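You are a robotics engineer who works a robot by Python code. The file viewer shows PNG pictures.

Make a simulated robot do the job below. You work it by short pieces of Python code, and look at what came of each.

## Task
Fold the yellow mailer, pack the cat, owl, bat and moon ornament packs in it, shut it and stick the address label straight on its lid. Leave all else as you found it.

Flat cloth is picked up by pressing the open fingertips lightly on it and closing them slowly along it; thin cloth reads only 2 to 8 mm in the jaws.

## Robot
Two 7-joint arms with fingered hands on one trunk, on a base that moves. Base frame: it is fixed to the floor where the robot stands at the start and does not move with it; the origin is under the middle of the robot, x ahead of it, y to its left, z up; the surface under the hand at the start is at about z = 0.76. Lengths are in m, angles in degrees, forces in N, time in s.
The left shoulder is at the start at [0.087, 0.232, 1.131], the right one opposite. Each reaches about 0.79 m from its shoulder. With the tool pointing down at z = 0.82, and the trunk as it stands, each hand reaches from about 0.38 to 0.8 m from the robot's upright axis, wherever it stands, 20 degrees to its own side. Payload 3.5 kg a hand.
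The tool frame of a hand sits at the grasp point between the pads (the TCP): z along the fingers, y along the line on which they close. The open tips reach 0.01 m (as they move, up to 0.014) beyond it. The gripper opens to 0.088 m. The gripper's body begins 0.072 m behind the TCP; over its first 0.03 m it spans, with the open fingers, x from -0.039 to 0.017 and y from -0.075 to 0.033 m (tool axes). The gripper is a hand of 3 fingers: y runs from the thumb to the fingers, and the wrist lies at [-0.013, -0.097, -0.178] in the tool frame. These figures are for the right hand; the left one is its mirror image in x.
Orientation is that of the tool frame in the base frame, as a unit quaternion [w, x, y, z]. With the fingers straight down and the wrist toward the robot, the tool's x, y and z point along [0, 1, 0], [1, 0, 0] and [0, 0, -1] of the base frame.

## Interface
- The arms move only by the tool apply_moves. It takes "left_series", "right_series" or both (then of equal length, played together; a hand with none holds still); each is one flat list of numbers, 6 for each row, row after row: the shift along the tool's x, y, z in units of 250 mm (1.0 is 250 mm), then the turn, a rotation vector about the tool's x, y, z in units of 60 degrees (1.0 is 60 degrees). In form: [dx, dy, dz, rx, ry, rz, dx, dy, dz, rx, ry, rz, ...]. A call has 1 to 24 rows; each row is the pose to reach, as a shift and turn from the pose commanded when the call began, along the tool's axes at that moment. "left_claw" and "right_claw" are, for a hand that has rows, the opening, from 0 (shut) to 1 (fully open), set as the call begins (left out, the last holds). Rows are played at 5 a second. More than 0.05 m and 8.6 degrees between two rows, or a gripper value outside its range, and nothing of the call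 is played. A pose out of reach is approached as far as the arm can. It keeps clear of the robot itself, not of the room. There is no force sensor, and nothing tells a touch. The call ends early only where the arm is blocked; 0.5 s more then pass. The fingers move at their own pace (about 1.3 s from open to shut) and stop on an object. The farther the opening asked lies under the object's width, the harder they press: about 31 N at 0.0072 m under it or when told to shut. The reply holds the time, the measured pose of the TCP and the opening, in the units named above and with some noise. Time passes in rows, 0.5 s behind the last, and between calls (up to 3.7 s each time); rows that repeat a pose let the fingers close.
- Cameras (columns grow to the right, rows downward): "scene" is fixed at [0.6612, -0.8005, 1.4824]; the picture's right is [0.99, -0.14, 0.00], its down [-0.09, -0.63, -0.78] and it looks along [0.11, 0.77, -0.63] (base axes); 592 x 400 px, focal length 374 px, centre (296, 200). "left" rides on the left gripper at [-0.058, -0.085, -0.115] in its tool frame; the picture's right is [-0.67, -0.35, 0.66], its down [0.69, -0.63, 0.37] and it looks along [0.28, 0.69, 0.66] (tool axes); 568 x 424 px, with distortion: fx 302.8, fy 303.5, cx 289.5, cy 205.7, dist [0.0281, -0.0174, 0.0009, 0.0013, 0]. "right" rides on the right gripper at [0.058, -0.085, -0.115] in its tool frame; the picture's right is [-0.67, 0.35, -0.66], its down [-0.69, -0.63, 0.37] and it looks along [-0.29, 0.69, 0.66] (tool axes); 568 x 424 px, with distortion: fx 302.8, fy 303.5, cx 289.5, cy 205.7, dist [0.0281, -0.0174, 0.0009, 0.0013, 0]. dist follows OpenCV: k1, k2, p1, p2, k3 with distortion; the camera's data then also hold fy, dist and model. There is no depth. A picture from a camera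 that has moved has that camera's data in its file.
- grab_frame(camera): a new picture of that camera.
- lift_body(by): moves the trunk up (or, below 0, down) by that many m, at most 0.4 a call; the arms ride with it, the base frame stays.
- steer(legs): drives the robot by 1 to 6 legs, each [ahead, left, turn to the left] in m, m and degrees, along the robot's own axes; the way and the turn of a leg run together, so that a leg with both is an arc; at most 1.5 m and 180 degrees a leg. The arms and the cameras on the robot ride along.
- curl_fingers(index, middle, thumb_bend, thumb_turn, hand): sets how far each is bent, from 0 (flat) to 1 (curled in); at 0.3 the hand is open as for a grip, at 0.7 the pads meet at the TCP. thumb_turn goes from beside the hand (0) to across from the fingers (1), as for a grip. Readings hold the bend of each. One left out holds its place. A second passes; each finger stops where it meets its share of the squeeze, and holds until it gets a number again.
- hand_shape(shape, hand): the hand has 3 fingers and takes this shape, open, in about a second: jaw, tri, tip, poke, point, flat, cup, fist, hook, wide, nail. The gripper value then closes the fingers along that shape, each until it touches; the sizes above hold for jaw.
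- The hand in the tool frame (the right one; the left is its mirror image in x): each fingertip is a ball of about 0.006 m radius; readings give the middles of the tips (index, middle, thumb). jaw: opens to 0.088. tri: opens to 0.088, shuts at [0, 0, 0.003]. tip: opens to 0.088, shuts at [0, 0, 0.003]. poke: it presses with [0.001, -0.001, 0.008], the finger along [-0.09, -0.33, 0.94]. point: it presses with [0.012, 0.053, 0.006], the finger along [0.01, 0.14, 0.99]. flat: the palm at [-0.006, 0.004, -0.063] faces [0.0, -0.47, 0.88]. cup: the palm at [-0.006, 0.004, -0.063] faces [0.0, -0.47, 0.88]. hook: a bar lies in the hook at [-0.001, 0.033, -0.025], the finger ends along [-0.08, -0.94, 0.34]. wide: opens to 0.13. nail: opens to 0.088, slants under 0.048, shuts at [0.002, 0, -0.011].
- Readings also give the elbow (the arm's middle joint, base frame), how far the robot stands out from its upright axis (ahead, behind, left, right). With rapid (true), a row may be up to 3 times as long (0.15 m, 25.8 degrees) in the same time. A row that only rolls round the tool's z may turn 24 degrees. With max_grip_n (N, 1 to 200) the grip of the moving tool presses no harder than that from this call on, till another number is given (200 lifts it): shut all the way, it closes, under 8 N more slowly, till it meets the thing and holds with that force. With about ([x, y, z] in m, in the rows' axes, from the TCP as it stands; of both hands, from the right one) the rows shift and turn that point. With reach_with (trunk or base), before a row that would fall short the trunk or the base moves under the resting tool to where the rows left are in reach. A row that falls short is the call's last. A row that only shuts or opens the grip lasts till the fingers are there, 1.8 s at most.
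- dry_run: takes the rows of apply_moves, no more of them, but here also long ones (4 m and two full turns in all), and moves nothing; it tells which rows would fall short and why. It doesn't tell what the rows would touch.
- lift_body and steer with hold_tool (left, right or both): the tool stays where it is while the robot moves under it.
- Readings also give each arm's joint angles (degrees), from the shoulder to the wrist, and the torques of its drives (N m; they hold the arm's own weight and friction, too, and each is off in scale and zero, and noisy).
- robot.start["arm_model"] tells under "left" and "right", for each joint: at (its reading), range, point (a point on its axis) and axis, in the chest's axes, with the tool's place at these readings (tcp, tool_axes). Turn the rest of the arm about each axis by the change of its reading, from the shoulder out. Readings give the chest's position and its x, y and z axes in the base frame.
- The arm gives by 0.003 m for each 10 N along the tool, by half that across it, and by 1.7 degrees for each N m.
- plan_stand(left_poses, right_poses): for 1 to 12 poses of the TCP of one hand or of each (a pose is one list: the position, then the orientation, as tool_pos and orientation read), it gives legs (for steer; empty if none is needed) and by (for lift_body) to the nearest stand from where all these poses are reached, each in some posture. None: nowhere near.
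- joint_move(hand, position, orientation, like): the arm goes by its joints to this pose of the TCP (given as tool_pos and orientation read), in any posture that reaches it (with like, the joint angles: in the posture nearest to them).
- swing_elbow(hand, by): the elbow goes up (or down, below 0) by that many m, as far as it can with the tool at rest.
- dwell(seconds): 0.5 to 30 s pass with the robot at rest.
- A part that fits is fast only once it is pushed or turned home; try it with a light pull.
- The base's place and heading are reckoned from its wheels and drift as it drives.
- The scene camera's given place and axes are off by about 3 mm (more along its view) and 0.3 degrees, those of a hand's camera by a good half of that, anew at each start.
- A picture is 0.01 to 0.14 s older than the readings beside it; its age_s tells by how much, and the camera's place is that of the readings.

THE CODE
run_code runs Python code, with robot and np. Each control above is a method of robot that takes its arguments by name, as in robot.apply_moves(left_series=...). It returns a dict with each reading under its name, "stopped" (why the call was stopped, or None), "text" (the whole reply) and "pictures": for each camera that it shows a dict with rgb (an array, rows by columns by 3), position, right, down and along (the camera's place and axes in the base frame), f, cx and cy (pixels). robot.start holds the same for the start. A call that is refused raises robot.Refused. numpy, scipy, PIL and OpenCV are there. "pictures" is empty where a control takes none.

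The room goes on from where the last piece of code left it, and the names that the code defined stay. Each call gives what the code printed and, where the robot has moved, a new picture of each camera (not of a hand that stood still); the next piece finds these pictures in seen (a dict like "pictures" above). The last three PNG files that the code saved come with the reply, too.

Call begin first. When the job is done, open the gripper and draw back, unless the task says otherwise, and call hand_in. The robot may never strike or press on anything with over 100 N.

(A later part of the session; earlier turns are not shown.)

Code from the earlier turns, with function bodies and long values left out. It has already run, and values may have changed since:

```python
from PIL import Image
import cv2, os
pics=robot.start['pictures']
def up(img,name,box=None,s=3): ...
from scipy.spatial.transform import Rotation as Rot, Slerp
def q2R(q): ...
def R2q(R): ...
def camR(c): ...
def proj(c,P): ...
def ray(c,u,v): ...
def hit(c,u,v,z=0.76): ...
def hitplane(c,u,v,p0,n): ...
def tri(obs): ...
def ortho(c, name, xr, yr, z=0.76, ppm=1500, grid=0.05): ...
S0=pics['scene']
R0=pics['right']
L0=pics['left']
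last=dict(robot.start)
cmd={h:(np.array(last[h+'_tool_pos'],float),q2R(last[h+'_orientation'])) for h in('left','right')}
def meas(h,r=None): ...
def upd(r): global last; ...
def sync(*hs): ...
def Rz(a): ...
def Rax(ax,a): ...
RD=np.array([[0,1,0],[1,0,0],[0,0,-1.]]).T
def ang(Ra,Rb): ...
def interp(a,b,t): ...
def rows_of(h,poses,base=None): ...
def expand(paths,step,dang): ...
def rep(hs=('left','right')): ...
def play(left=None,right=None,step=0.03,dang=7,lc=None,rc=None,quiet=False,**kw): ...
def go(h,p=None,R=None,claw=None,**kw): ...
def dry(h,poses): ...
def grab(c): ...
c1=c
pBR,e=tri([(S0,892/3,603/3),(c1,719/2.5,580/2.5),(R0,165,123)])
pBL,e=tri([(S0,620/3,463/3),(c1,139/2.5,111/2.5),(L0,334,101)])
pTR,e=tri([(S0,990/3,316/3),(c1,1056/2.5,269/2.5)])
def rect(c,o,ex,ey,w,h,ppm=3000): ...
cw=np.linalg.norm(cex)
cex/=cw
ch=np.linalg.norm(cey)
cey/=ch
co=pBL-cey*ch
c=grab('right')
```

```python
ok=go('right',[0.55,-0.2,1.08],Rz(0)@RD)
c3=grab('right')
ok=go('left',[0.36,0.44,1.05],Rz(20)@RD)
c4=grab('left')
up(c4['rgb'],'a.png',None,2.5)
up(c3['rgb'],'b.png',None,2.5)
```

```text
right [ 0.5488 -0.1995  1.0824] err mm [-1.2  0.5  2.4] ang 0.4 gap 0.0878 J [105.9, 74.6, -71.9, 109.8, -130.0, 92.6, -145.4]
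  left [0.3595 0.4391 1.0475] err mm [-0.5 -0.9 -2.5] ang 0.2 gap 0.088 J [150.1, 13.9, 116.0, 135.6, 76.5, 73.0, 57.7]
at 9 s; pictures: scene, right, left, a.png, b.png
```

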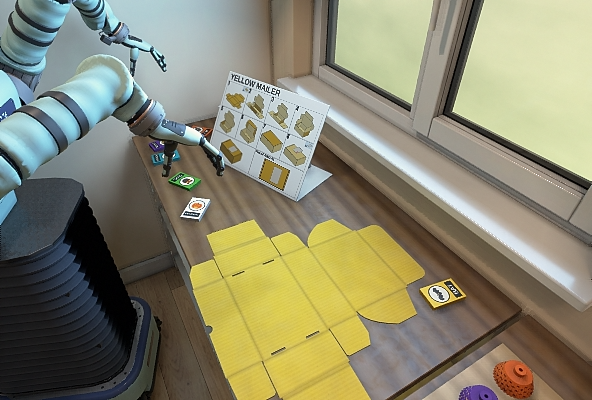

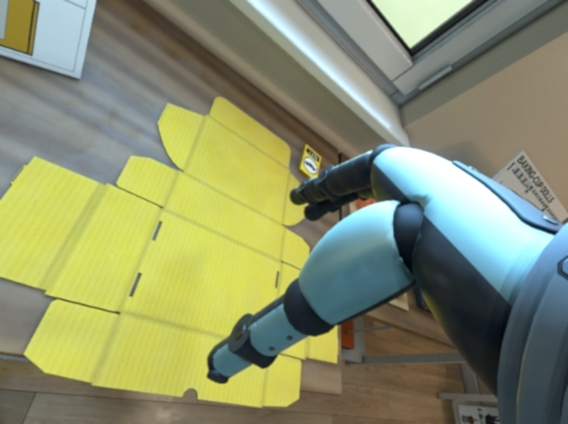

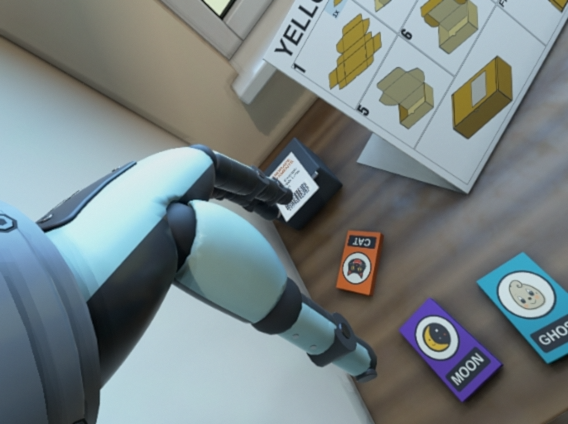

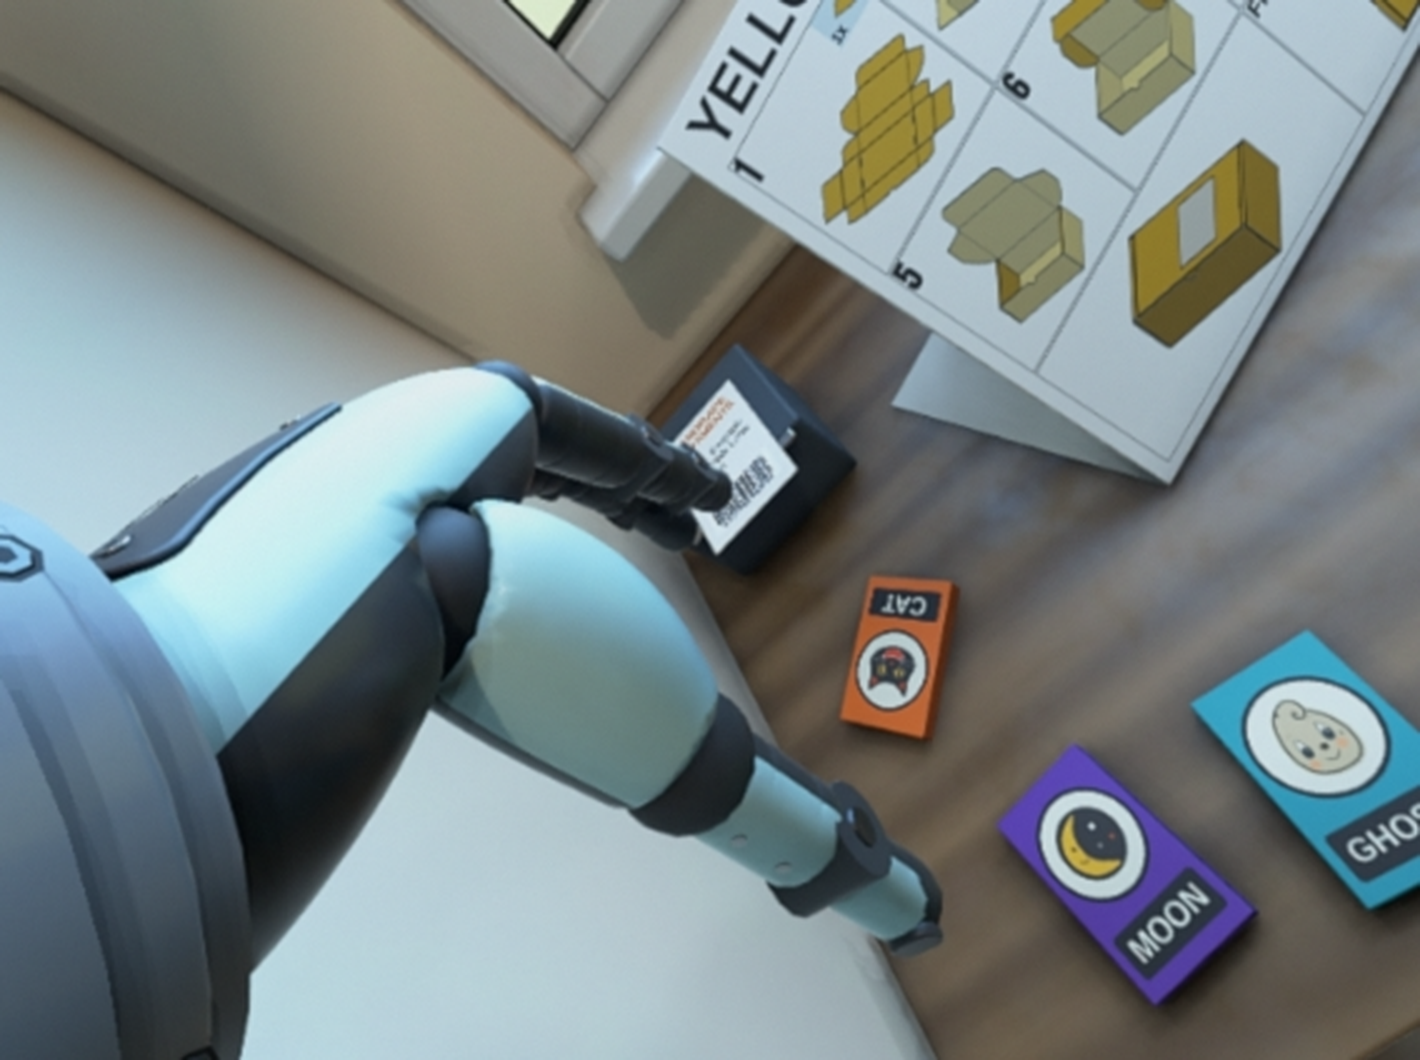

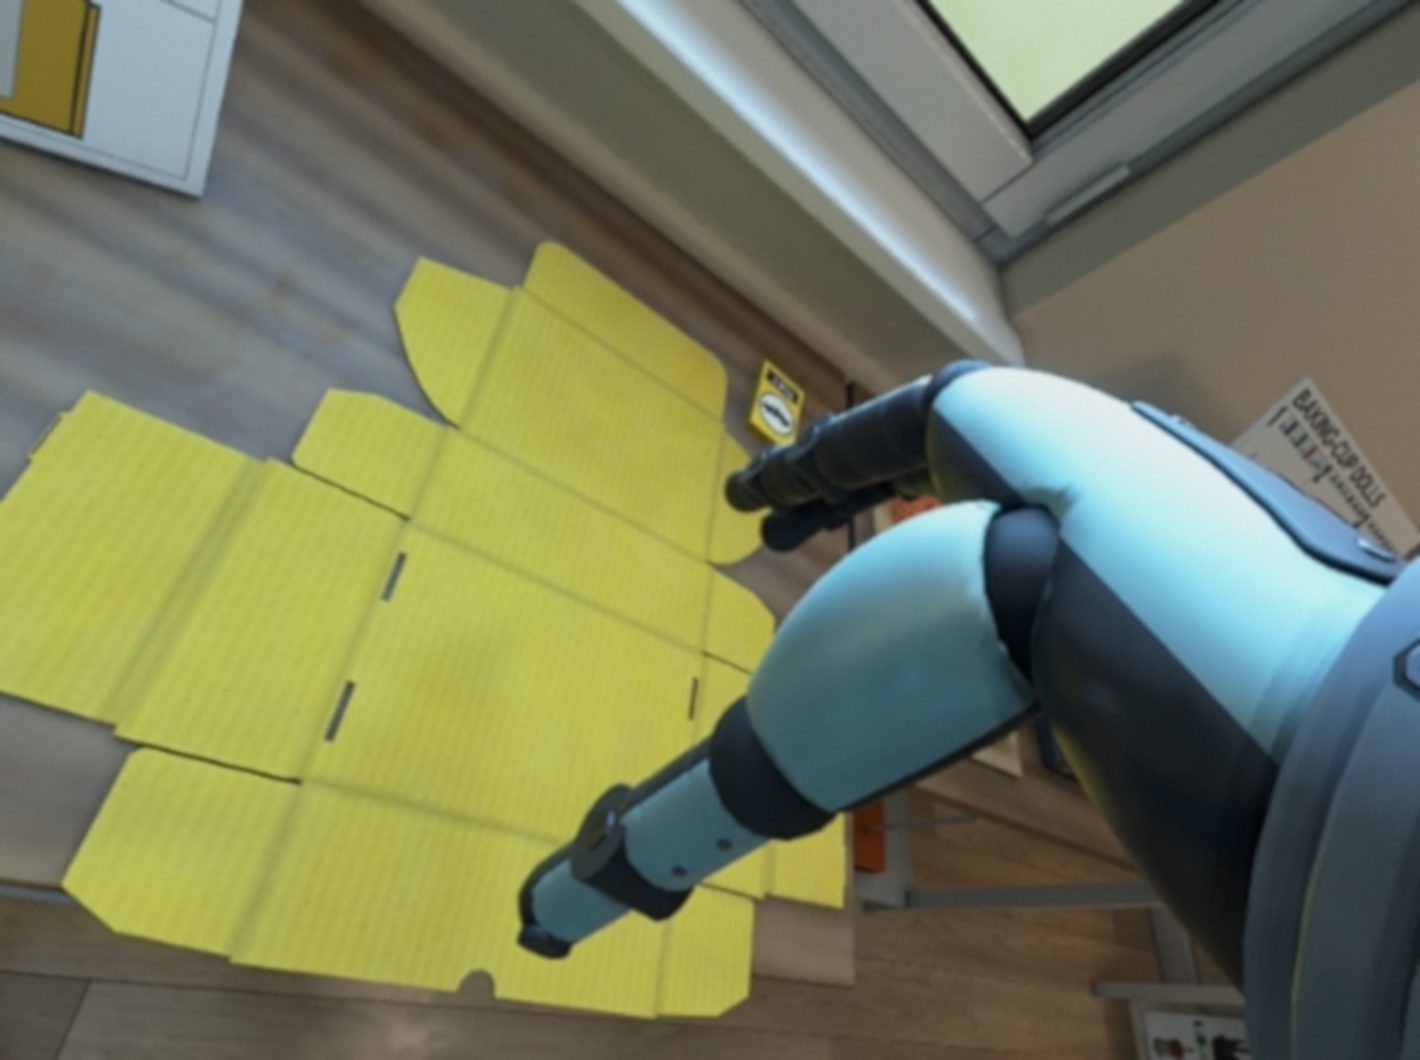

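```python
for a,b in [((763,659),(90,392)),((1000,657),(421,258)),((923,742),(459,428)),((843,768),(406,517)),((668,831),(300,781)),((989,987),(706,653)),((1073,935),(712,563)),((581,868),(232,961))]:
    p,e=tri([(S0,a[0]/3-.33,a[1]/3-.33),(c3,b[0]/2.5-.3,b[1]/2.5-.3)]); print(np.round(p,4),np.round(e,4))
TH=19.6; O=np.array([0.68,-0.28,0.0])
def frameR(th=None): return Rz(TH if th is None else th)
def W(u,v,z): return O+frameR()@np.array([u,v,0])+np.array([0,0,z+ZT])
def T(p): 
    q=frameR().T@(np.asarray(p)-O); q[2]-=ZT; return q
ZT=0.764
def orthoT(c,name,ur,vr,z=0.0,ppm=2000,grid=0.05):
    H=int((ur[1]-ur[0])*ppm); Wd=int((vr[1]-vr[0])*ppm)
    X=ur[1]-(np.arange(H)+.5)/ppm; Y=vr[1]-(np.arange(Wd)+.5)/ppm
    XX,YY=np.meshgrid(X,Y,indexing='ij')
    P=np.stack([XX.ravel(),YY.ravel(),np.full(XX.size,z+ZT)],1)@frameR().T+O
    uv=proj(c,P).astype(np.float32)
    im=np.ascontiguousarray(cv2.remap(np.asarray(c['rgb']).astype(np.uint8),uv[:,0].reshape(H,Wd),uv[:,1].reshape(H,Wd),cv2.INTER_CUBIC))
    if grid:
        ov=im.copy()
        for x in np.arange(np.ceil(ur[0]/grid)*grid,ur[1],grid):
            r=int((ur[1]-x)*ppm); cv2.line(ov,(0,r),(Wd,r),(255,0,0),1)
            for i_ in(im,ov): cv2.putText(i_,'%.2f'%x,(2,r-2),0,0.45,(0,255,255),1)
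        for y in np.arange(np.ceil(vr[0]/grid)*grid,vr[1],grid):
            k=int((vr[1]-y)*ppm); cv2.line(ov,(k,0),(k,H),(255,0,0),1)
            for i_ in(im,ov): cv2.putText(i_,'%.2f'%y,(k+2,12),0,0.45,(0,255,255),1)
        im=cv2.addWeighted(im,0.7,ov,0.3,0)
    if name: Image.fromarray(im).save(name)
    return im
orthoT(S0,'a.png',(-0.2,0.5),(-0.4,0.4),z=0.002)
orthoT(c3,'b.png',(-0.2,0.5),(-0.4,0.4),z=0.002)
```

```text
[6.545e-01 1.000e-04 7.668e-01] [0.0009 0.0009]
[ 0.878  -0.0288  0.767 ] [0.0009 0.0009]
[ 0.7876 -0.1301  0.7703] [0.0021 0.0021]
[ 0.7155 -0.1465  0.7654] [0.0018 0.0018]
[ 0.5683 -0.1989  0.7697] [0.0014 0.0014]
[ 0.7946 -0.371   0.7681] [0.001 0.001]
[ 0.8641 -0.3392  0.7701] [0.0007 0.0007]
[ 0.4998 -0.2257  0.7681] [0.0002 0.0002]
at 9 s; pictures: a.png, b.png
```

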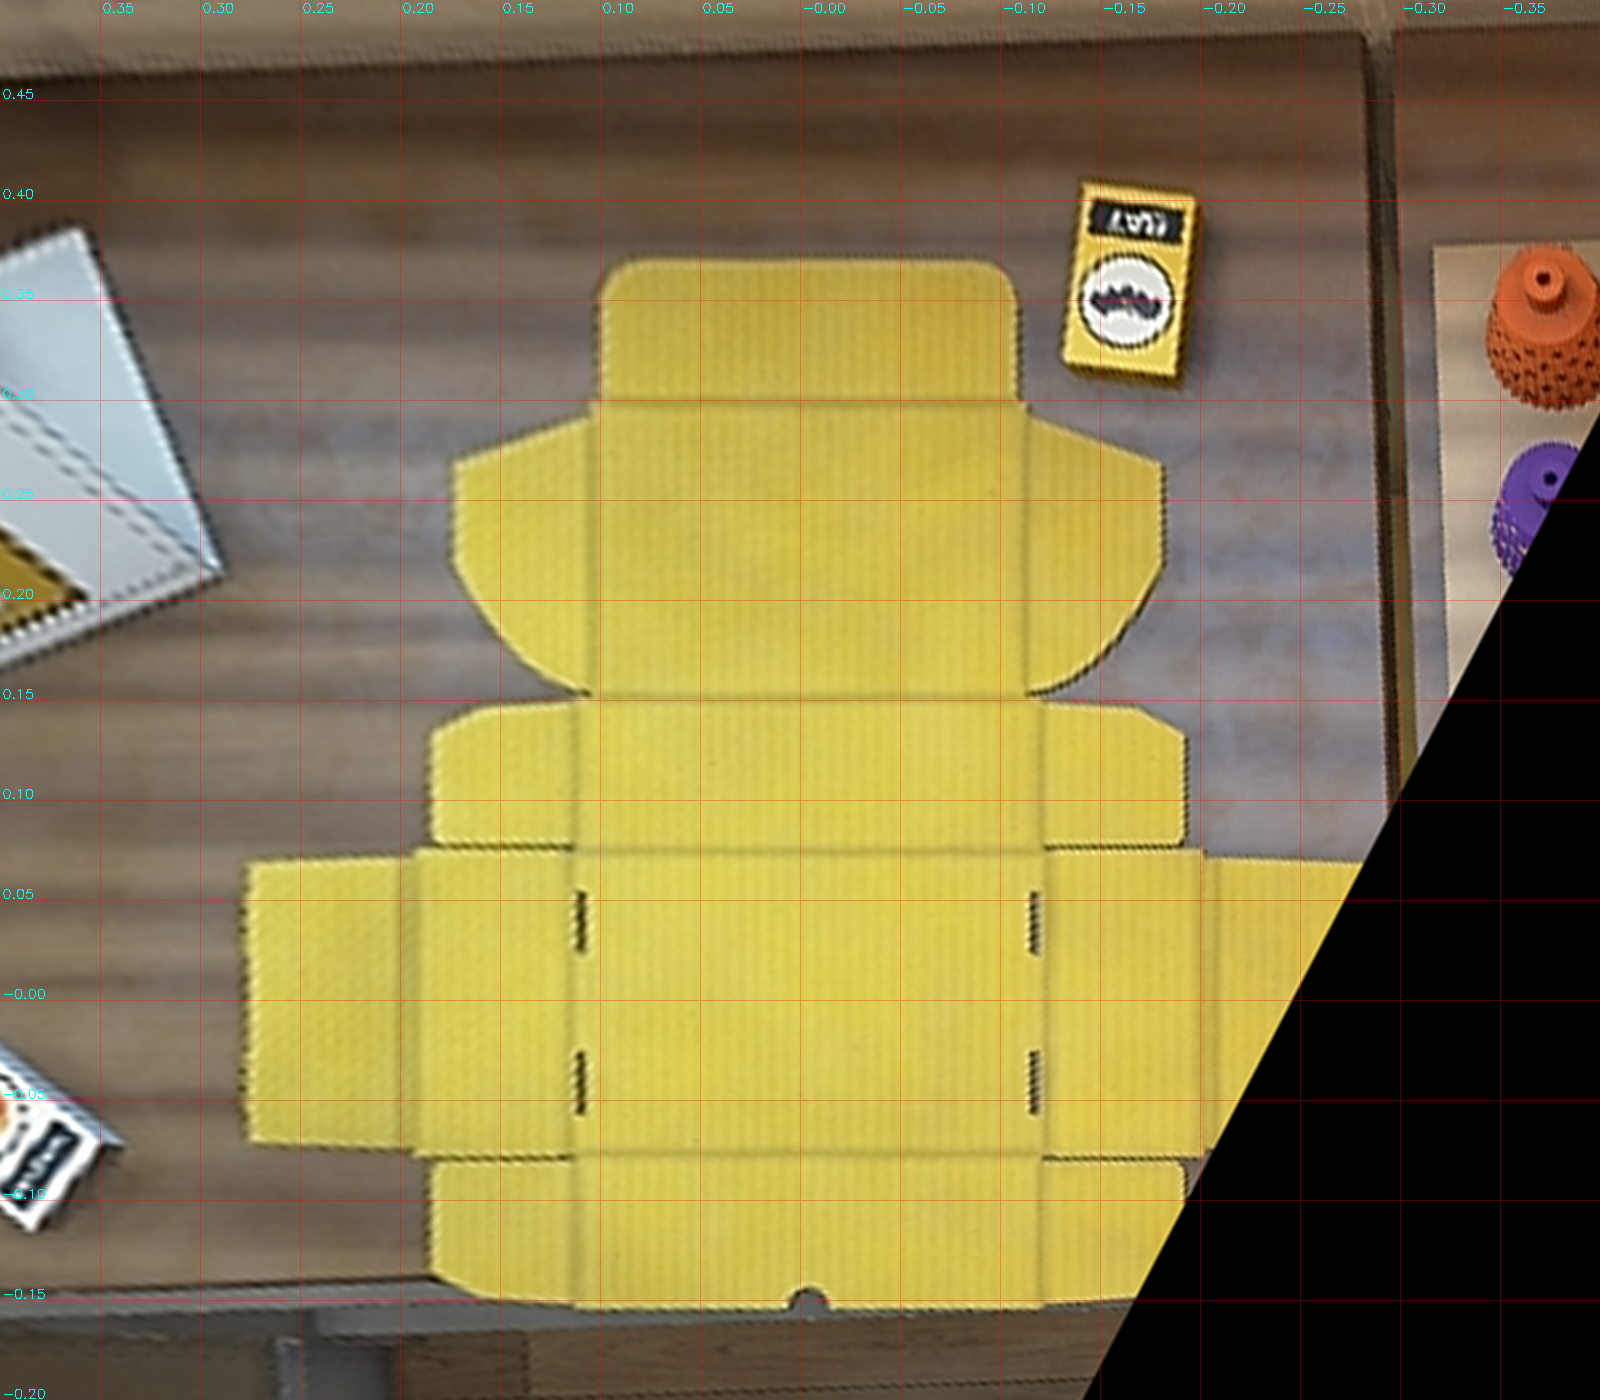

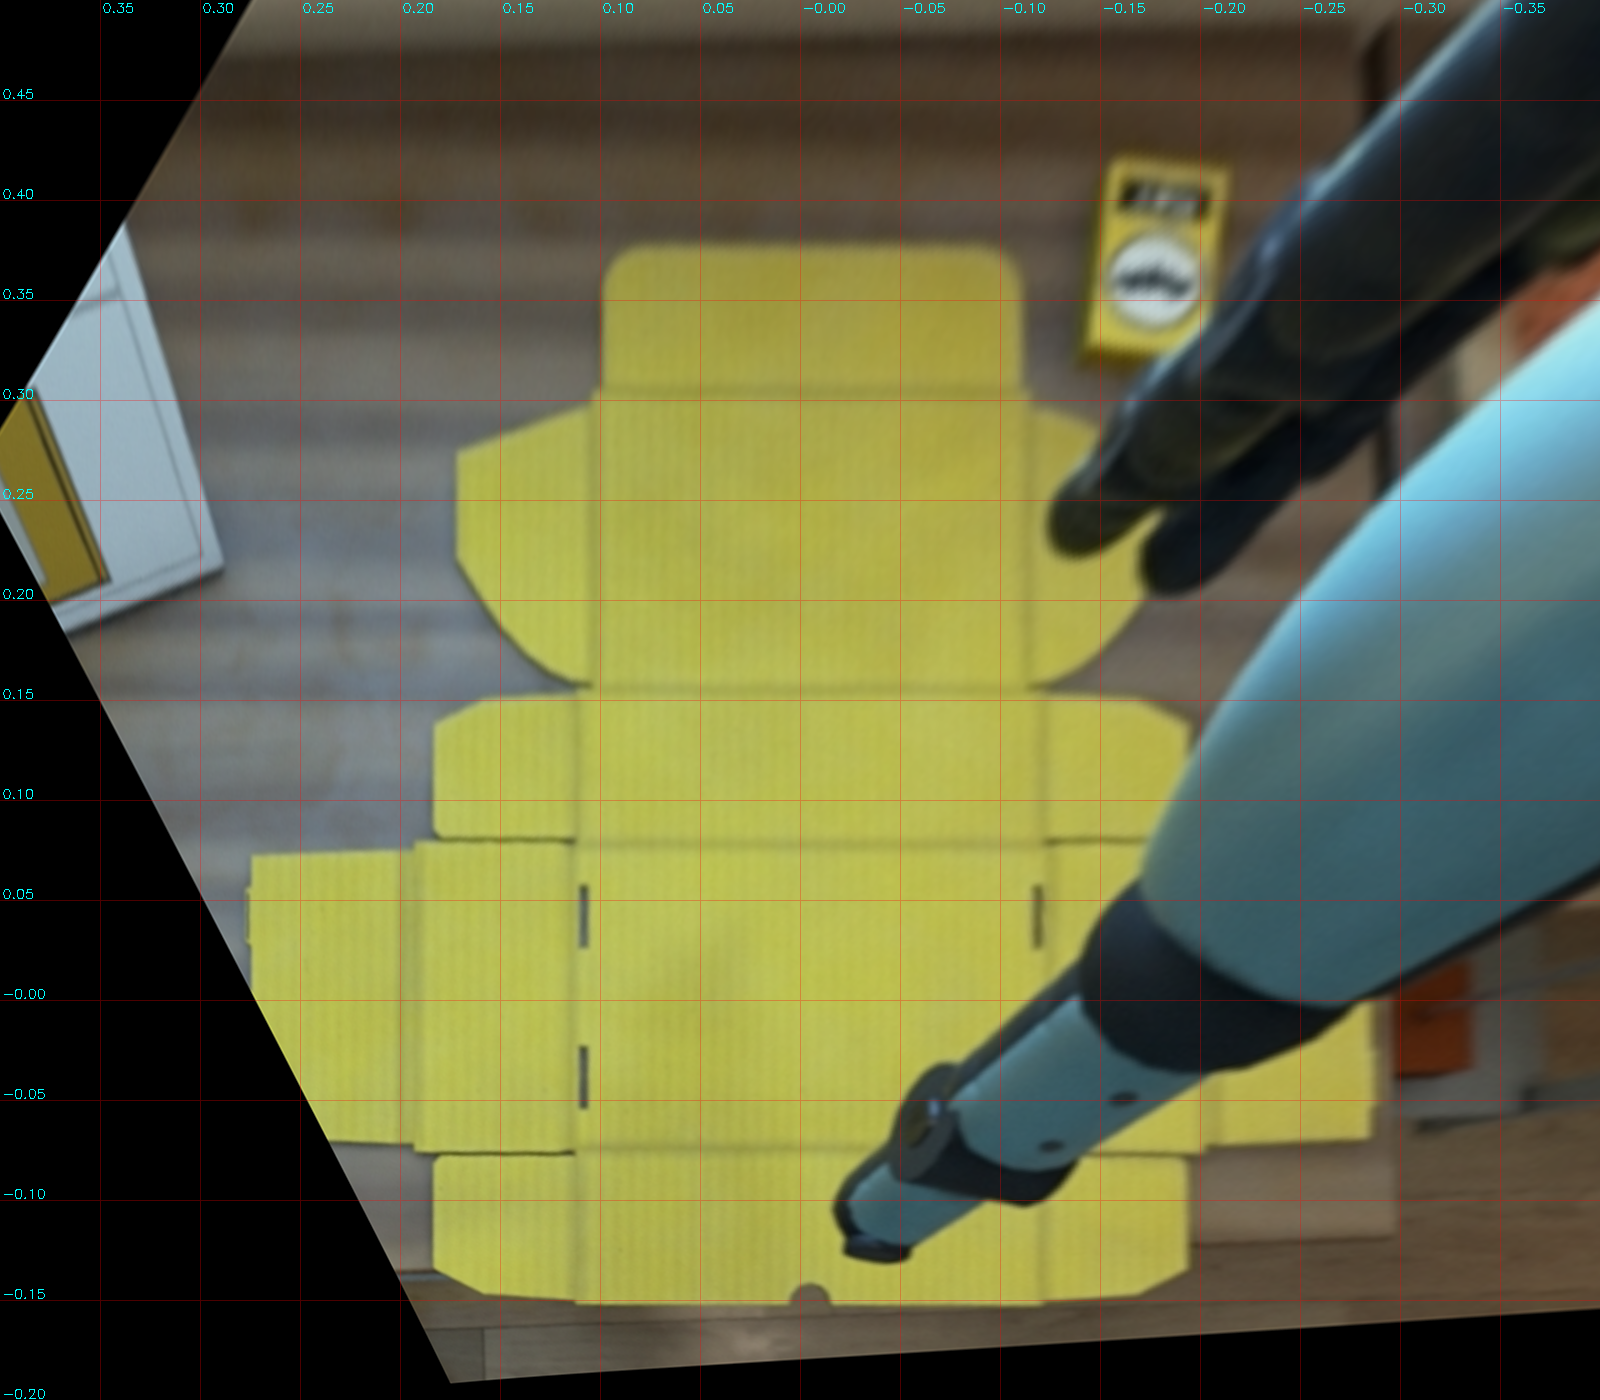

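```python
O=W(0,-0.004,0)*np.array([1,1,0])
print(O)
for px in [(160,322),(150,380),(130,295)]:
    print([np.round(hit(S0,*px,z=z),3) for z in (0.1,0.2,0.3)])
ok=go('right',[0.35,-0.45,1.08],Rz(-75)@Rax([0,1,0],20)@RD)
c5=grab('right'); up(c5['rgb'],'a.png',None,2)
ortho(c5,'b.png',(-0.6,1.0),(-1.5,0.2),z=0,ppm=600,grid=0.1)
print(last['stands out'])
```

```text
[ 0.68134181 -0.28376823  0.        ]
[array([0.223, 0.159, 0.1  ]), array([0.255, 0.09 , 0.2  ]), array([0.287, 0.02 , 0.3  ])]
[array([ 0.22 , -0.084,  0.1  ]), array([ 0.252, -0.136,  0.2  ]), array([ 0.284, -0.188,  0.3  ])]
[array([0.072, 0.318, 0.1  ]), array([0.114, 0.237, 0.2  ]), array([0.157, 0.156, 0.3  ])]
  right [ 0.3474 -0.4521  1.0821] err mm [-2.6 -2.1  2.1] ang 0.2 gap 0.0878 J [101.6, 120.8, -72.2, 120.1, -127.4, 128.3, -129.5]
[0.418, 0.23, 0.477, 0.593]
at 12 s; pictures: scene, right, a.png, b.png
```

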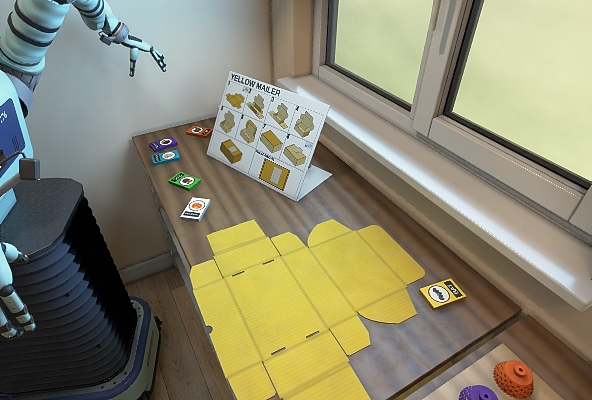

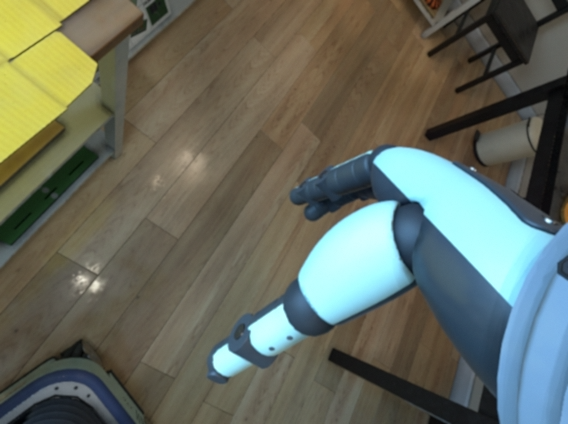

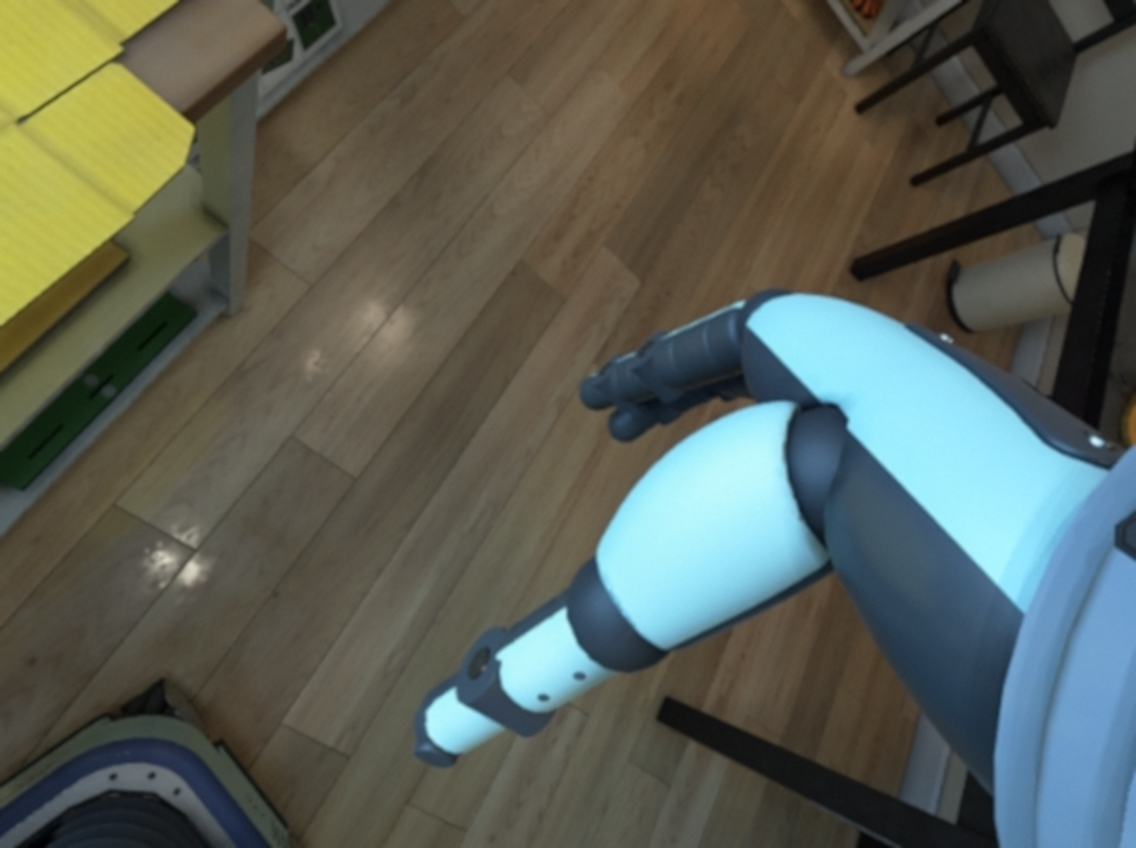

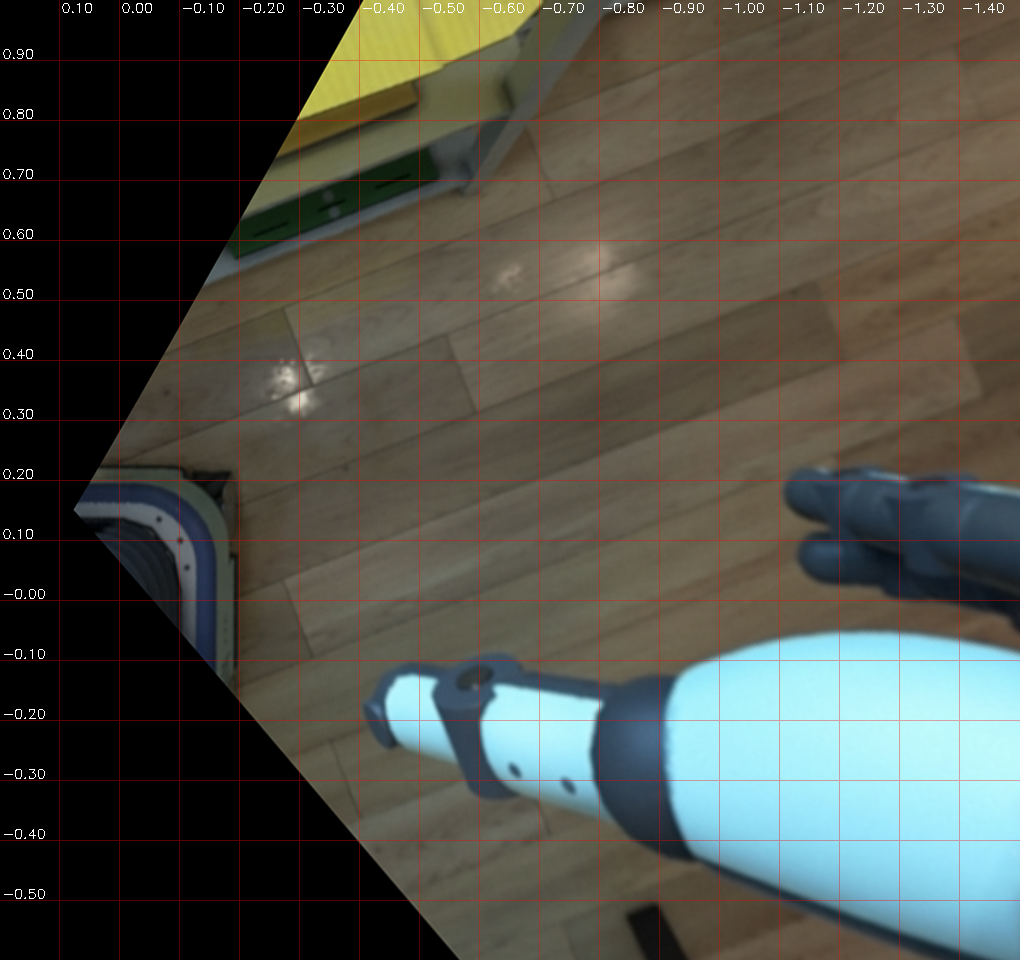

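```python
ok=play(left=[([0.42,0.22,1.06],RD)],right=[([0.42,-0.22,1.06],RD)])
def drive_to(x,y,hd,**kw):
    x0,y0,h0=last['robot x, y, heading']
    d=Rz(-h0)@np.array([x-x0,y-y0,0]); dh=(hd-h0+180)%360-180
    legs=[[float(d[0]),float(d[1]),0.]]
    if abs(dh)>0.3: legs.append([0.,0.,float(dh)])
    r=upd(robot.steer(legs=legs,**kw)); sync(); print(r['stopped'],r['robot x, y, heading'],r['stands out'])
    return r
p=W(-0.56,0,0); print(p)
r=drive_to(p[0],p[1],TH)
print(r['text'])
```

```text
left [0.3785 0.3638 1.0536] err mm [-41.5 143.8  -6.4] ang 13.2 gap 0.088 J [163.6, 7.0, 129.9, 140.0, 78.9, 60.1, 65.8]
  right [ 0.3776 -0.3564  1.0748] err mm [ -42.4 -136.4   14.8] ang 45.2 gap 0.0878 J [105.6, 112.5, -70.3, 133.2, -123.0, 113.4, -128.4]
[ 0.15378963 -0.47162111  0.764     ]
None [0.1631, -0.4717, 20.2] [0.44, 0.265, 0.408, 0.596]
time_s: 18.8
left_tool_pos: [0.3946, -0.0002, 1.0538]
left_orientation: [0.001, 0.476, 0.88, 0.0]
left_finger_gap: 0.088
left_shape: jaw
left_bend: [0.3, 0.3, 0.3, 0.97]
left_fingertips: [[-0.0048, 0.0497, 0.0025], [0.01, 0.0505, 0.0031], [-0.0006, -0.0503, 0.0013]]
left_joint angles: [163.6, 6.9, 129.9, 140.0, 78.9, 60.1, 65.8]
left_joint torques: [7.05, 0.41, -3.87, -3.64, 0.15, 0.25, -0.02]
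left_elbow: [0.3376, -0.2841, 1.383]
right_tool_pos: [0.6408, -0.6781, 1.0735]
right_orientation: [-0.103, 0.831, 0.545, -0.03]
right_finger_gap: 0.0878
right_shape: jaw
right_bend: [0.3, 0.3, 0.3, 0.97]
right_fingertips: [[0.0045, 0.0492, 0.0019], [-0.009, 0.0499, 0.0028], [-0.0008, -0.0499, 0.0004]]
right_joint angles: [105.5, 112.5, -70.3, 133.2, -123.0, 113.3, -128.3]
right_joint torques: [3.85, -0.22, 5.89, -2.85, -0.24, -0.22, 0.07]
right_elbow: [0.4391, -0.9251, 1.2236]
trunk travel left (down, up): [-0.191, 0.263]
robot x, y, heading: [0.1631, -0.4717, 20.2]
stands out: [0.44, 0.265, 0.408, 0.596]
chest position: [0.1911, -0.4639, 1.1138]
chest axes: [[0.9231, 0.3374, -0.1846], [-0.343, 0.9393, 0.0019], [0.174, 0.0616, 0.9828]]
at 19 s; pictures: scene, right, left
```

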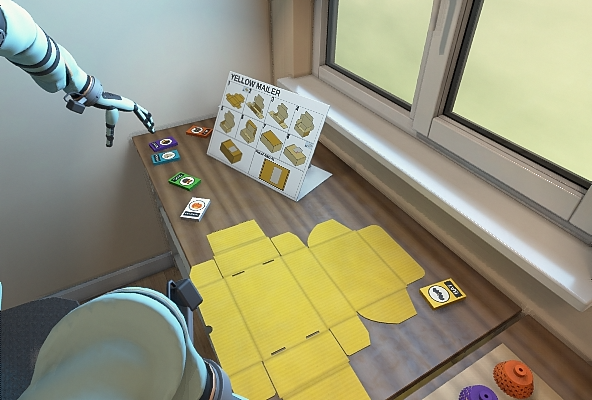

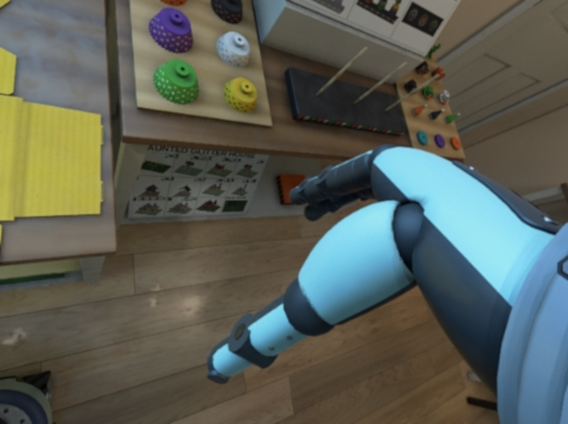

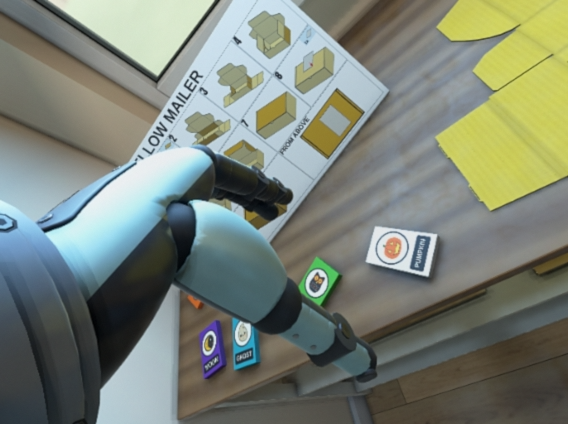

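```python
AM=robot.start['arm_model']
from scipy.optimize import least_squares
def chest(r=None):
    r=r or last
    A=np.array(r['chest axes'],float).T; u,s,vt=np.linalg.svd(A)
    return np.array(r['chest position'],float),u@vt
def rodr(a,t):
    K=np.array([[0,-a[2],a[1]],[a[2],0,-a[0]],[-a[1],a[0],0]]); return np.eye(3)+np.sin(t)*K+(1-np.cos(t))*K@K
_M={}
for h in AM:
    m=AM[h]; ax=np.array(m['axis'],float); ax/=np.linalg.norm(ax,axis=1)[:,None]
    A=np.array(m['tool_axes'],float).T; u,s,vt=np.linalg.svd(A)
    _M[h]=dict(at=np.array(m['at']),ax=ax,pt=np.array(m['point'],float),tcp=np.array(m['tcp'],float),R=u@vt,lo=np.array(m['range'])[:,0],hi=np.array(m['range'])[:,1])
def fk(h,q,ch=None,full=False):
    m=_M[h]; cp,cR=ch or chest(); R=cR.copy(); t=cp.copy(); pts=[]; axs=[]
    d=np.radians(np.asarray(q)-m['at'])
    for i in range(7):
        pts.append(R@m['pt'][i]+t); axs.append(R@m['ax'][i])
        Ri=rodr(m['ax'][i],d[i]); t=t+R@(m['pt'][i]-Ri@m['pt'][i]); R=R@Ri
    p=R@m['tcp']+t; Rt=R@m['R']
    return (p,Rt,np.array(pts),np.array(axs)) if full else (p,Rt)
def ik(h,p,R,q0,ch=None,it=60,null=0.0):
    m=_M[h]; q=np.array(q0,float); ch=ch or chest(); mid=(m['lo']+m['hi'])/2; rng=(m['hi']-m['lo'])/2
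    for k in range(it):
        pp,RR,pts,axs=fk(h,q,ch,True)
        e=np.r_[p-pp,0.3*Rot.from_matrix(R@RR.T).as_rotvec()]
        J=np.vstack([np.cross(axs,pp-pts).T,0.3*axs.T])
        Ji=J.T@np.linalg.inv(J@J.T+1e-4*np.eye(6))
        dq=Ji@e
        if null and k<it-8:
            x=(q-mid)/rng; dq+=(np.eye(7)-Ji@J)@(-null*x**5)
        n=np.abs(dq).max()
        if n>0.35: dq*=0.35/n
        q=np.clip(q+np.degrees(dq),m['lo']+1,m['hi']-1)
        if not null and np.linalg.norm(e)<1e-4: break
    pp,RR=fk(h,q,ch)
    return q,np.linalg.norm(p-pp)+0.3*np.radians(ang(R,RR))
def margin(h,q): m=_M[h]; return float(np.minimum(q-m['lo'],m['hi']-q).min())
def iks(h,p,R,n=25,ch=None,seed=0):
    m=_M[h]; rs=np.random.RandomState(seed); out=[]
    for i in range(n):
        q,e=ik(h,np.asarray(p,float),R,m['lo']+(m['hi']-m['lo'])*rs.uniform(.15,.85,7),ch,null=0.3)
        if e<0.002 and not any(np.abs(q-o[0]).max()<25 for o in out):
            out.append((q,margin(h,q),fk(h,q,ch,True)[2][3]))
    out.sort(key=lambda o:-o[1]); return out
for h in('left','right'):
    p,R=fk(h,last[h+'_joint angles']); print(h,p-meas(h)[0],ang(R,meas(h)[1]))
RT=Rz(TH)@RD
for h,s in(('left',1),('right',-1)):
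  for yaw in (0,-45,-90):
    print(h,yaw)
    for q,mg,el in iks(h,W(-0.03,s*0.1,0.08),Rz(s*yaw)@RT): print('   ',np.round(q),round(mg),np.round(T(el),2))
```

```text
left [-0.00245851 -0.00188626  0.00486681] 0.16810498762206283
right [-0.00257756 -0.00127007  0.00444798] 0.17916548114610512
left 0
    [  39.   13.  -21.  111.   47. -124.   77.] 33 [-0.31  0.27  0.1 ]
    [  66.   46.  -61.  113.   66. -101.  107.] 31 [-0.23  0.38  0.25]
    [ 108.   49. -112.  113. -152.   67.  -91.] 12 [-0.19  0.34  0.42]
    [ 34. -13.  -3. 111. 122. 119. 145.] 10 [-0.35  0.15  0.08]
    [  50.   33.  -39.  112.  163.  116. -162.] 1 [-0.26  0.35  0.16]
left -45
    [ 44.  33. -25. 106.  76. -95.  31.] 38 [-0.28  0.36  0.15]
    [ 67.  56. -61. 107.  78. -62.  39.] 37 [-0.24  0.42  0.28]
    [ 106.   57. -113.  108. -126.   26. -137.] 34 [-0.21  0.38  0.42]
    [ 40. -13.  14. 106. 142. 130.  92.] 10 [-0.33  0.15  0.1 ]
    [  47.   38.  -31.  106. -155.   89.  160.] 9 [-0.28  0.38  0.17]
left -90
    [  68.   50.  -57.   88. -100.   74.  111.] 56 [-0.23  0.39  0.27]
    [ 90.  55. -92.  89. -67.  50. 108.] 55 [-0.21  0.39  0.36]
    [ 59.  42. -40.  88. 115. -89. -21.] 49 [-0.24  0.38  0.22]
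    [ 50.  -1.  14.  87. 146. 158.  42.] 6 [-0.27  0.2   0.12]
    [ 121.   39. -145.   88. -145.  -39. -104.] 2 [-0.19  0.28  0.47]
right 0
    [  39.   11.  -21.  111.   46. -125.   77.] 33 [-0.3  -0.27  0.09]
    [  67.   46.  -61.  113.   66. -103.  109.] 31 [-0.22 -0.38  0.25]
    [ 109.   48. -113.  113. -151.   68.  -89.] 13 [-0.18 -0.34  0.43]
    [ 34. -13.  -4. 111. 121. 119. 147.] 10 [-0.35 -0.16  0.08]
    [  51.   33.  -41.  112.  163.  117. -160.] 1 [-0.25 -0.35  0.16]
right -45
    [ 45.  33. -26. 107.  75. -96.  33.] 37 [-0.28 -0.36  0.15]
    [ 65.  54. -59. 108.  77. -65.  42.] 36 [-0.24 -0.42  0.27]
    [ 105.   57. -112.  108. -128.   29. -136.] 35 [-0.2  -0.39  0.42]
    [ 40. -13.  13. 107. 142. 130.  94.] 10 [-0.33 -0.16  0.1 ]
    [  47.   38.  -31.  107. -157.   90.  161.] 7 [-0.27 -0.38  0.17]
right -90
    [  68.   50.  -57.   89. -101.   73.  114.] 55 [-0.22 -0.4   0.27]
    [ 91.  55. -92.  89. -67.  49. 111.] 55 [-0.2  -0.39  0.36]
    [ 59.  42. -40.  89. 114. -88. -19.] 50 [-0.23 -0.38  0.22]
    [ 49.  -2.  13.  88. 146. 158.  44.] 6 [-0.27 -0.2   0.12]
    [ 122.   39. -145.   88. -144.  -38. -104.] 2 [-0.18 -0.29  0.47]
at 19 s; pictures: none, as the robot has not moved
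```

```python
def play(left=None,right=None,step=0.03,dang=7,lc=None,rc=None,quiet=False,tol=0.012,**kw):
    paths={h:[(np.asarray(p,float),R) for p,R in v] for h,v in(('left',left),('right',right)) if v is not None}
    ex=expand(paths,step,dang); n=len(next(iter(ex.values()))); i=0; ok=True
    while i<n:
        j=min(n,i+24)
        while any(max(ang(cmd[h][1],q[1]) for q in ex[h][i:j])>165 for h in ex): j-=1
        a={h+'_series':rows_of(h,ex[h][i:j]) for h in ex}
        if i==0:
            if lc is not None: a['left_claw']=lc
            if rc is not None: a['right_claw']=rc
        r=upd(robot.apply_moves(**a,**kw))
        for h in ex: cmd[h]=ex[h][j-1]
        extra=[l for l in r['text'].split('\n') if not any(l.startswith(s) for s in('time_s','left_','right_','trunk travel','robot x','stands out','chest ','right joints allow','left joints allow'))]
        if extra: print('NOTE:',extra)
        bad=any(np.linalg.norm(meas(h)[0]-cmd[h][0])>tol or ang(meas(h)[1],cmd[h][1])>6 for h in ex)
        if r['stopped'] or bad:
            print('STOPPED/SHORT:',r['stopped']); rep(ex); sync(*ex); ok=False; break
        i=j
    if not quiet and ok: rep(ex)
    return ok
def rep(hs=('left','right')):
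    for h in hs:
        p,R=meas(h); print(' ',h,'T',np.round(T(p),4),'err mm',np.round(frameR().T@(p-cmd[h][0])*1000,1),'ang %.1f'%ang(R,cmd[h][1]),'gap',last[h+'_finger_gap'],'J',[round(x) for x in last[h+'_joint angles']])
def jm(h,p,R,like=None):
    a=dict(hand=h,position=[float(x) for x in p],orientation=R2q(R))
    if like is not None: a['like']=[float(x) for x in like]
    r=upd(robot.joint_move(**a)); cmd[h]=(np.asarray(p,float),R)
    if r['stopped']: print('STOPPED',r['stopped']); sync(h)
    rep([h]); return r
QN=[50,33,-25,106,76,-95,31]
for h,s in(('right',-1),('left',1)):
    p=W(-0.08,s*0.16,0.28); R=Rz(-s*40)@RT
    q,e=ik(h,p,R,QN,null=0.3); print(q.round(),e)
    try: r=jm(h,p,R,q)
    except robot.Refused as ex: print('refused',ex)
print(r['text'])
```

```text
[ 78.  74. -42. 122. 111. -87.  54.] 4.767292911759556e-16
  right T [-0.0803 -0.161   0.2803] err mm [-0.3 -1.   0.3] ang 0.3 gap 0.0879 J [80, 76, -44, 123, 112, -85, 54]
[ 77.  75. -40. 122. 112. -87.  52.] 4.476060089462444e-16
refused it found no way there; nothing moved
time_s: 23.4
left_tool_pos: [0.3953, 0.0015, 1.0536]
left_orientation: [0.001, 0.476, 0.88, -0.002]
left_finger_gap: 0.088
left_shape: jaw
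left_bend: [0.3, 0.3, 0.3, 0.97]
left_fingertips: [[-0.0048, 0.0497, 0.0025], [0.01, 0.0505, 0.0031], [-0.0006, -0.0503, 0.0013]]
left_joint angles: [164.4, 6.9, 129.4, 140.0, 77.8, 60.1, 66.4]
left_joint torques: [7.49, 0.81, -3.96, -3.33, 0.08, 0.27, -0.05]
left_elbow: [0.3353, -0.2886, 1.3756]
right_tool_pos: [0.6597, -0.4624, 1.0443]
right_orientation: [0.001, 0.264, 0.965, -0.001]
right_finger_gap: 0.0879
right_shape: jaw
right_bend: [0.3, 0.3, 0.3, 0.97]
right_fingertips: [[0.0045, 0.0492, 0.0019], [-0.009, 0.0499, 0.0028], [-0.0008, -0.0499, 0.0004]]
right_joint angles: [80.3, 76.3, -43.5, 123.4, 111.7, -85.2, 54.0]
right_joint torques: [8.21, 5.14, 7.27, -1.0, -0.14, 0.24, 0.06]
right_elbow: [0.5784, -0.8262, 1.1482]
trunk travel left (down, up): [-0.191, 0.263]
robot x, y, heading: [0.1631, -0.4717, 20.1]
stands out: [0.529, 0.264, 0.409, 0.542]
chest position: [0.1933, -0.461, 1.1095]
chest axes: [[0.9225, 0.3362, -0.1895], [-0.3423, 0.9396, 0.0007], [0.1783, 0.0642, 0.9819]]
at 23 s; pictures: scene, right
```

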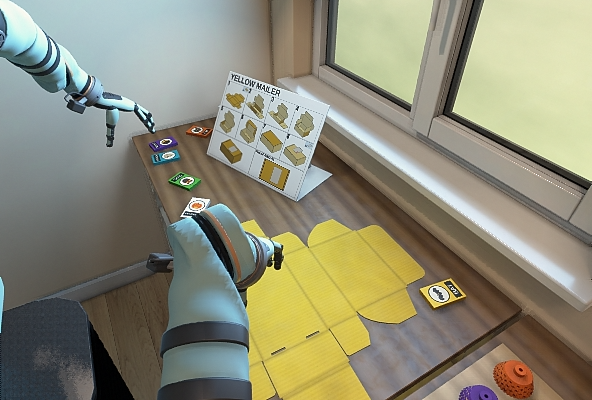

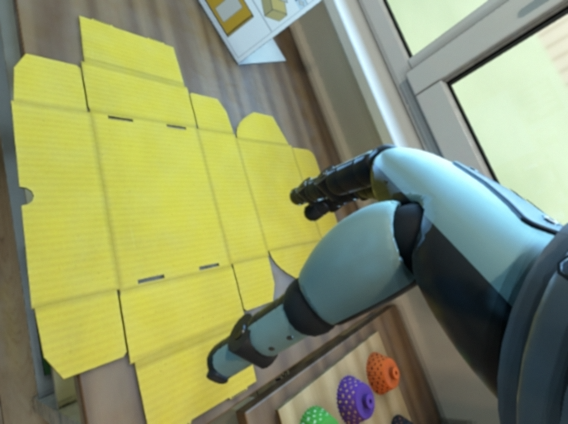

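```python
q0=np.array(last['left_joint angles'])
for qt in ([77,75,-40,122,112,-87,52],[90,60,-30,110,78,-60,52]):
  print()
  for t in np.linspace(0,1,9):
    q=q0+(np.array(qt)-q0)*t; p,R,pts,_=fk('left',q,full=True)
    print(q.round(),'tcp',T(p).round(2),'wr',T(pts[5]).round(2),'el',T(pts[3]).round(2),'z',(frameR().T@R[:,2]).round(2))
print(T(pBL),T(pBR),T(pTR),T(co))
```

```text
[164.   7. 129. 140.  78.  60.  66.] tcp [-0.18  0.36  0.29] wr [-0.27  0.35  0.47] el [-0.33  0.11  0.61] z [ 0. -0. -1.]
[153.  15. 108. 138.  82.  42.  65.] tcp [-0.29  0.52  0.31] wr [-0.33  0.42  0.48] el [-0.28  0.17  0.6 ] z [-0.25  0.28 -0.93]
[143.  24.  87. 136.  86.  23.  63.] tcp [-0.47  0.59  0.39] wr [-0.4   0.45  0.51] el [-0.25  0.22  0.58] z [-0.68  0.31 -0.67]
[132.  32.  66. 133.  91.   5.  61.] tcp [-0.63  0.54  0.52] wr [-0.46  0.44  0.56] el [-0.22  0.27  0.55] z [-0.96 -0.01 -0.27]
[121.  41.  45. 131.  95. -13.  59.] tcp [-0.67  0.37  0.67] wr [-0.47  0.39  0.61] el [-0.21  0.32  0.51] z [-0.85 -0.52  0.06]
[110.  49.  24. 129.  99. -32.  57.] tcp [-0.55  0.18  0.75] wr [-0.43  0.31  0.65] el [-0.21  0.36  0.47] z [-0.37 -0.93  0.07]
[ 99.  58.   2. 126. 103. -50.  56.] tcp [-0.33  0.05  0.69] wr [-0.34  0.25  0.65] el [-0.22  0.4   0.43] z [ 0.15 -0.95 -0.28]
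[ 88.  66. -19. 124. 108. -69.  54.] tcp [-0.14  0.05  0.51] wr [-0.23  0.22  0.58] el [-0.25  0.44  0.4 ] z [ 0.31 -0.56 -0.77]
[ 77.  75. -40. 122. 112. -87.  52.] tcp [-0.08  0.16  0.28] wr [-0.15  0.23  0.46] el [-0.28  0.47  0.37] z [ 0.    0.01 -1.  ]

[164.   7. 129. 140.  78.  60.  66.] tcp [-0.18  0.36  0.29] wr [-0.27  0.35  0.47] el [-0.33  0.11  0.61] z [ 0. -0. -1.]
[155.  14. 109. 136.  78.  45.  65.] tcp [-0.27  0.51  0.32] wr [-0.32  0.42  0.49] el [-0.29  0.15  0.6 ] z [-0.22  0.29 -0.93]
[146.  20.  90. 132.  78.  30.  63.] tcp [-0.42  0.6   0.39] wr [-0.38  0.45  0.53] el [-0.26  0.2   0.59] z [-0.59  0.4  -0.7 ]
[136.  27.  70. 129.  78.  15.  61.] tcp [-0.57  0.58  0.52] wr [-0.43  0.45  0.58] el [-0.23  0.24  0.56] z [-0.92  0.23 -0.31]
[127.  33.  50. 125.  78.   0.  59.] tcp [-0.64  0.47  0.67] wr [-0.45  0.41  0.63] el [-0.22  0.27  0.53] z [-0.98 -0.18  0.1 ]
[118.  40.  30. 121.  78. -15.  57.] tcp [-0.59  0.29  0.8 ] wr [-0.43  0.34  0.68] el [-0.21  0.31  0.5 ] z [-0.67 -0.66  0.34]
[109.  47.  10. 118.  78. -30.  56.] tcp [-0.42  0.12  0.83] wr [-0.35  0.27  0.7 ] el [-0.2   0.34  0.46] z [-0.11 -0.96  0.26]
[ 99.  53. -10. 114.  78. -45.  54.] tcp [-0.19  0.03  0.73] wr [-0.25  0.21  0.66] el [-0.21  0.38  0.43] z [ 0.4  -0.9  -0.14]
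[ 90.  60. -30. 110.  78. -60.  52.] tcp [-0.    0.06  0.52] wr [-0.14  0.2   0.57] el [-0.22  0.41  0.39] z [ 0.58 -0.49 -0.65]
[5.58012266e-02 6.80603480e-01 2.68076988e-04] [0.21760879 0.29272375 0.00162193] [0.35086846 0.34896141 0.26054438] [0.18896973 0.73705968 0.25918976]
at 23 s; pictures: none, as the robot has not moved
```

```python
sync('left')
ok=go('left',W(-0.06,0.33,0.33),Rz(-10)@RT)
for i in range(2):
    r=upd(robot.swing_elbow(hand='left',by=-0.2)); print(r['stopped'],r['left_joint angles'],T(r['left_elbow']).round(2))
p=W(-0.06,0.25,0.30); R=Rz(-40)@RT
q,e=ik('left',p,R,QN,null=0.3); print(q.round(),e)
try: r=jm('left',p,R,q)
except robot.Refused as ex: print('refused',ex)
```

```text
left T [-0.061   0.3304  0.3317] err mm [-1.   0.4  1.7] ang 0.2 gap 0.088 J [158, 9, 135, 114, 66, 74, 68]
None [157.9, 9.0, 134.8, 114.3, 65.6, 73.5, 67.8] [-0.3   0.13  0.6 ]
None [157.9, 9.0, 134.8, 114.3, 65.6, 73.5, 67.8] [-0.3   0.13  0.6 ]
[ 64.  81. -26. 112. 122. -90.  34.] 6.025896218321398e-16
refused it found no way there; nothing moved
at 26 s; pictures: scene, left
```

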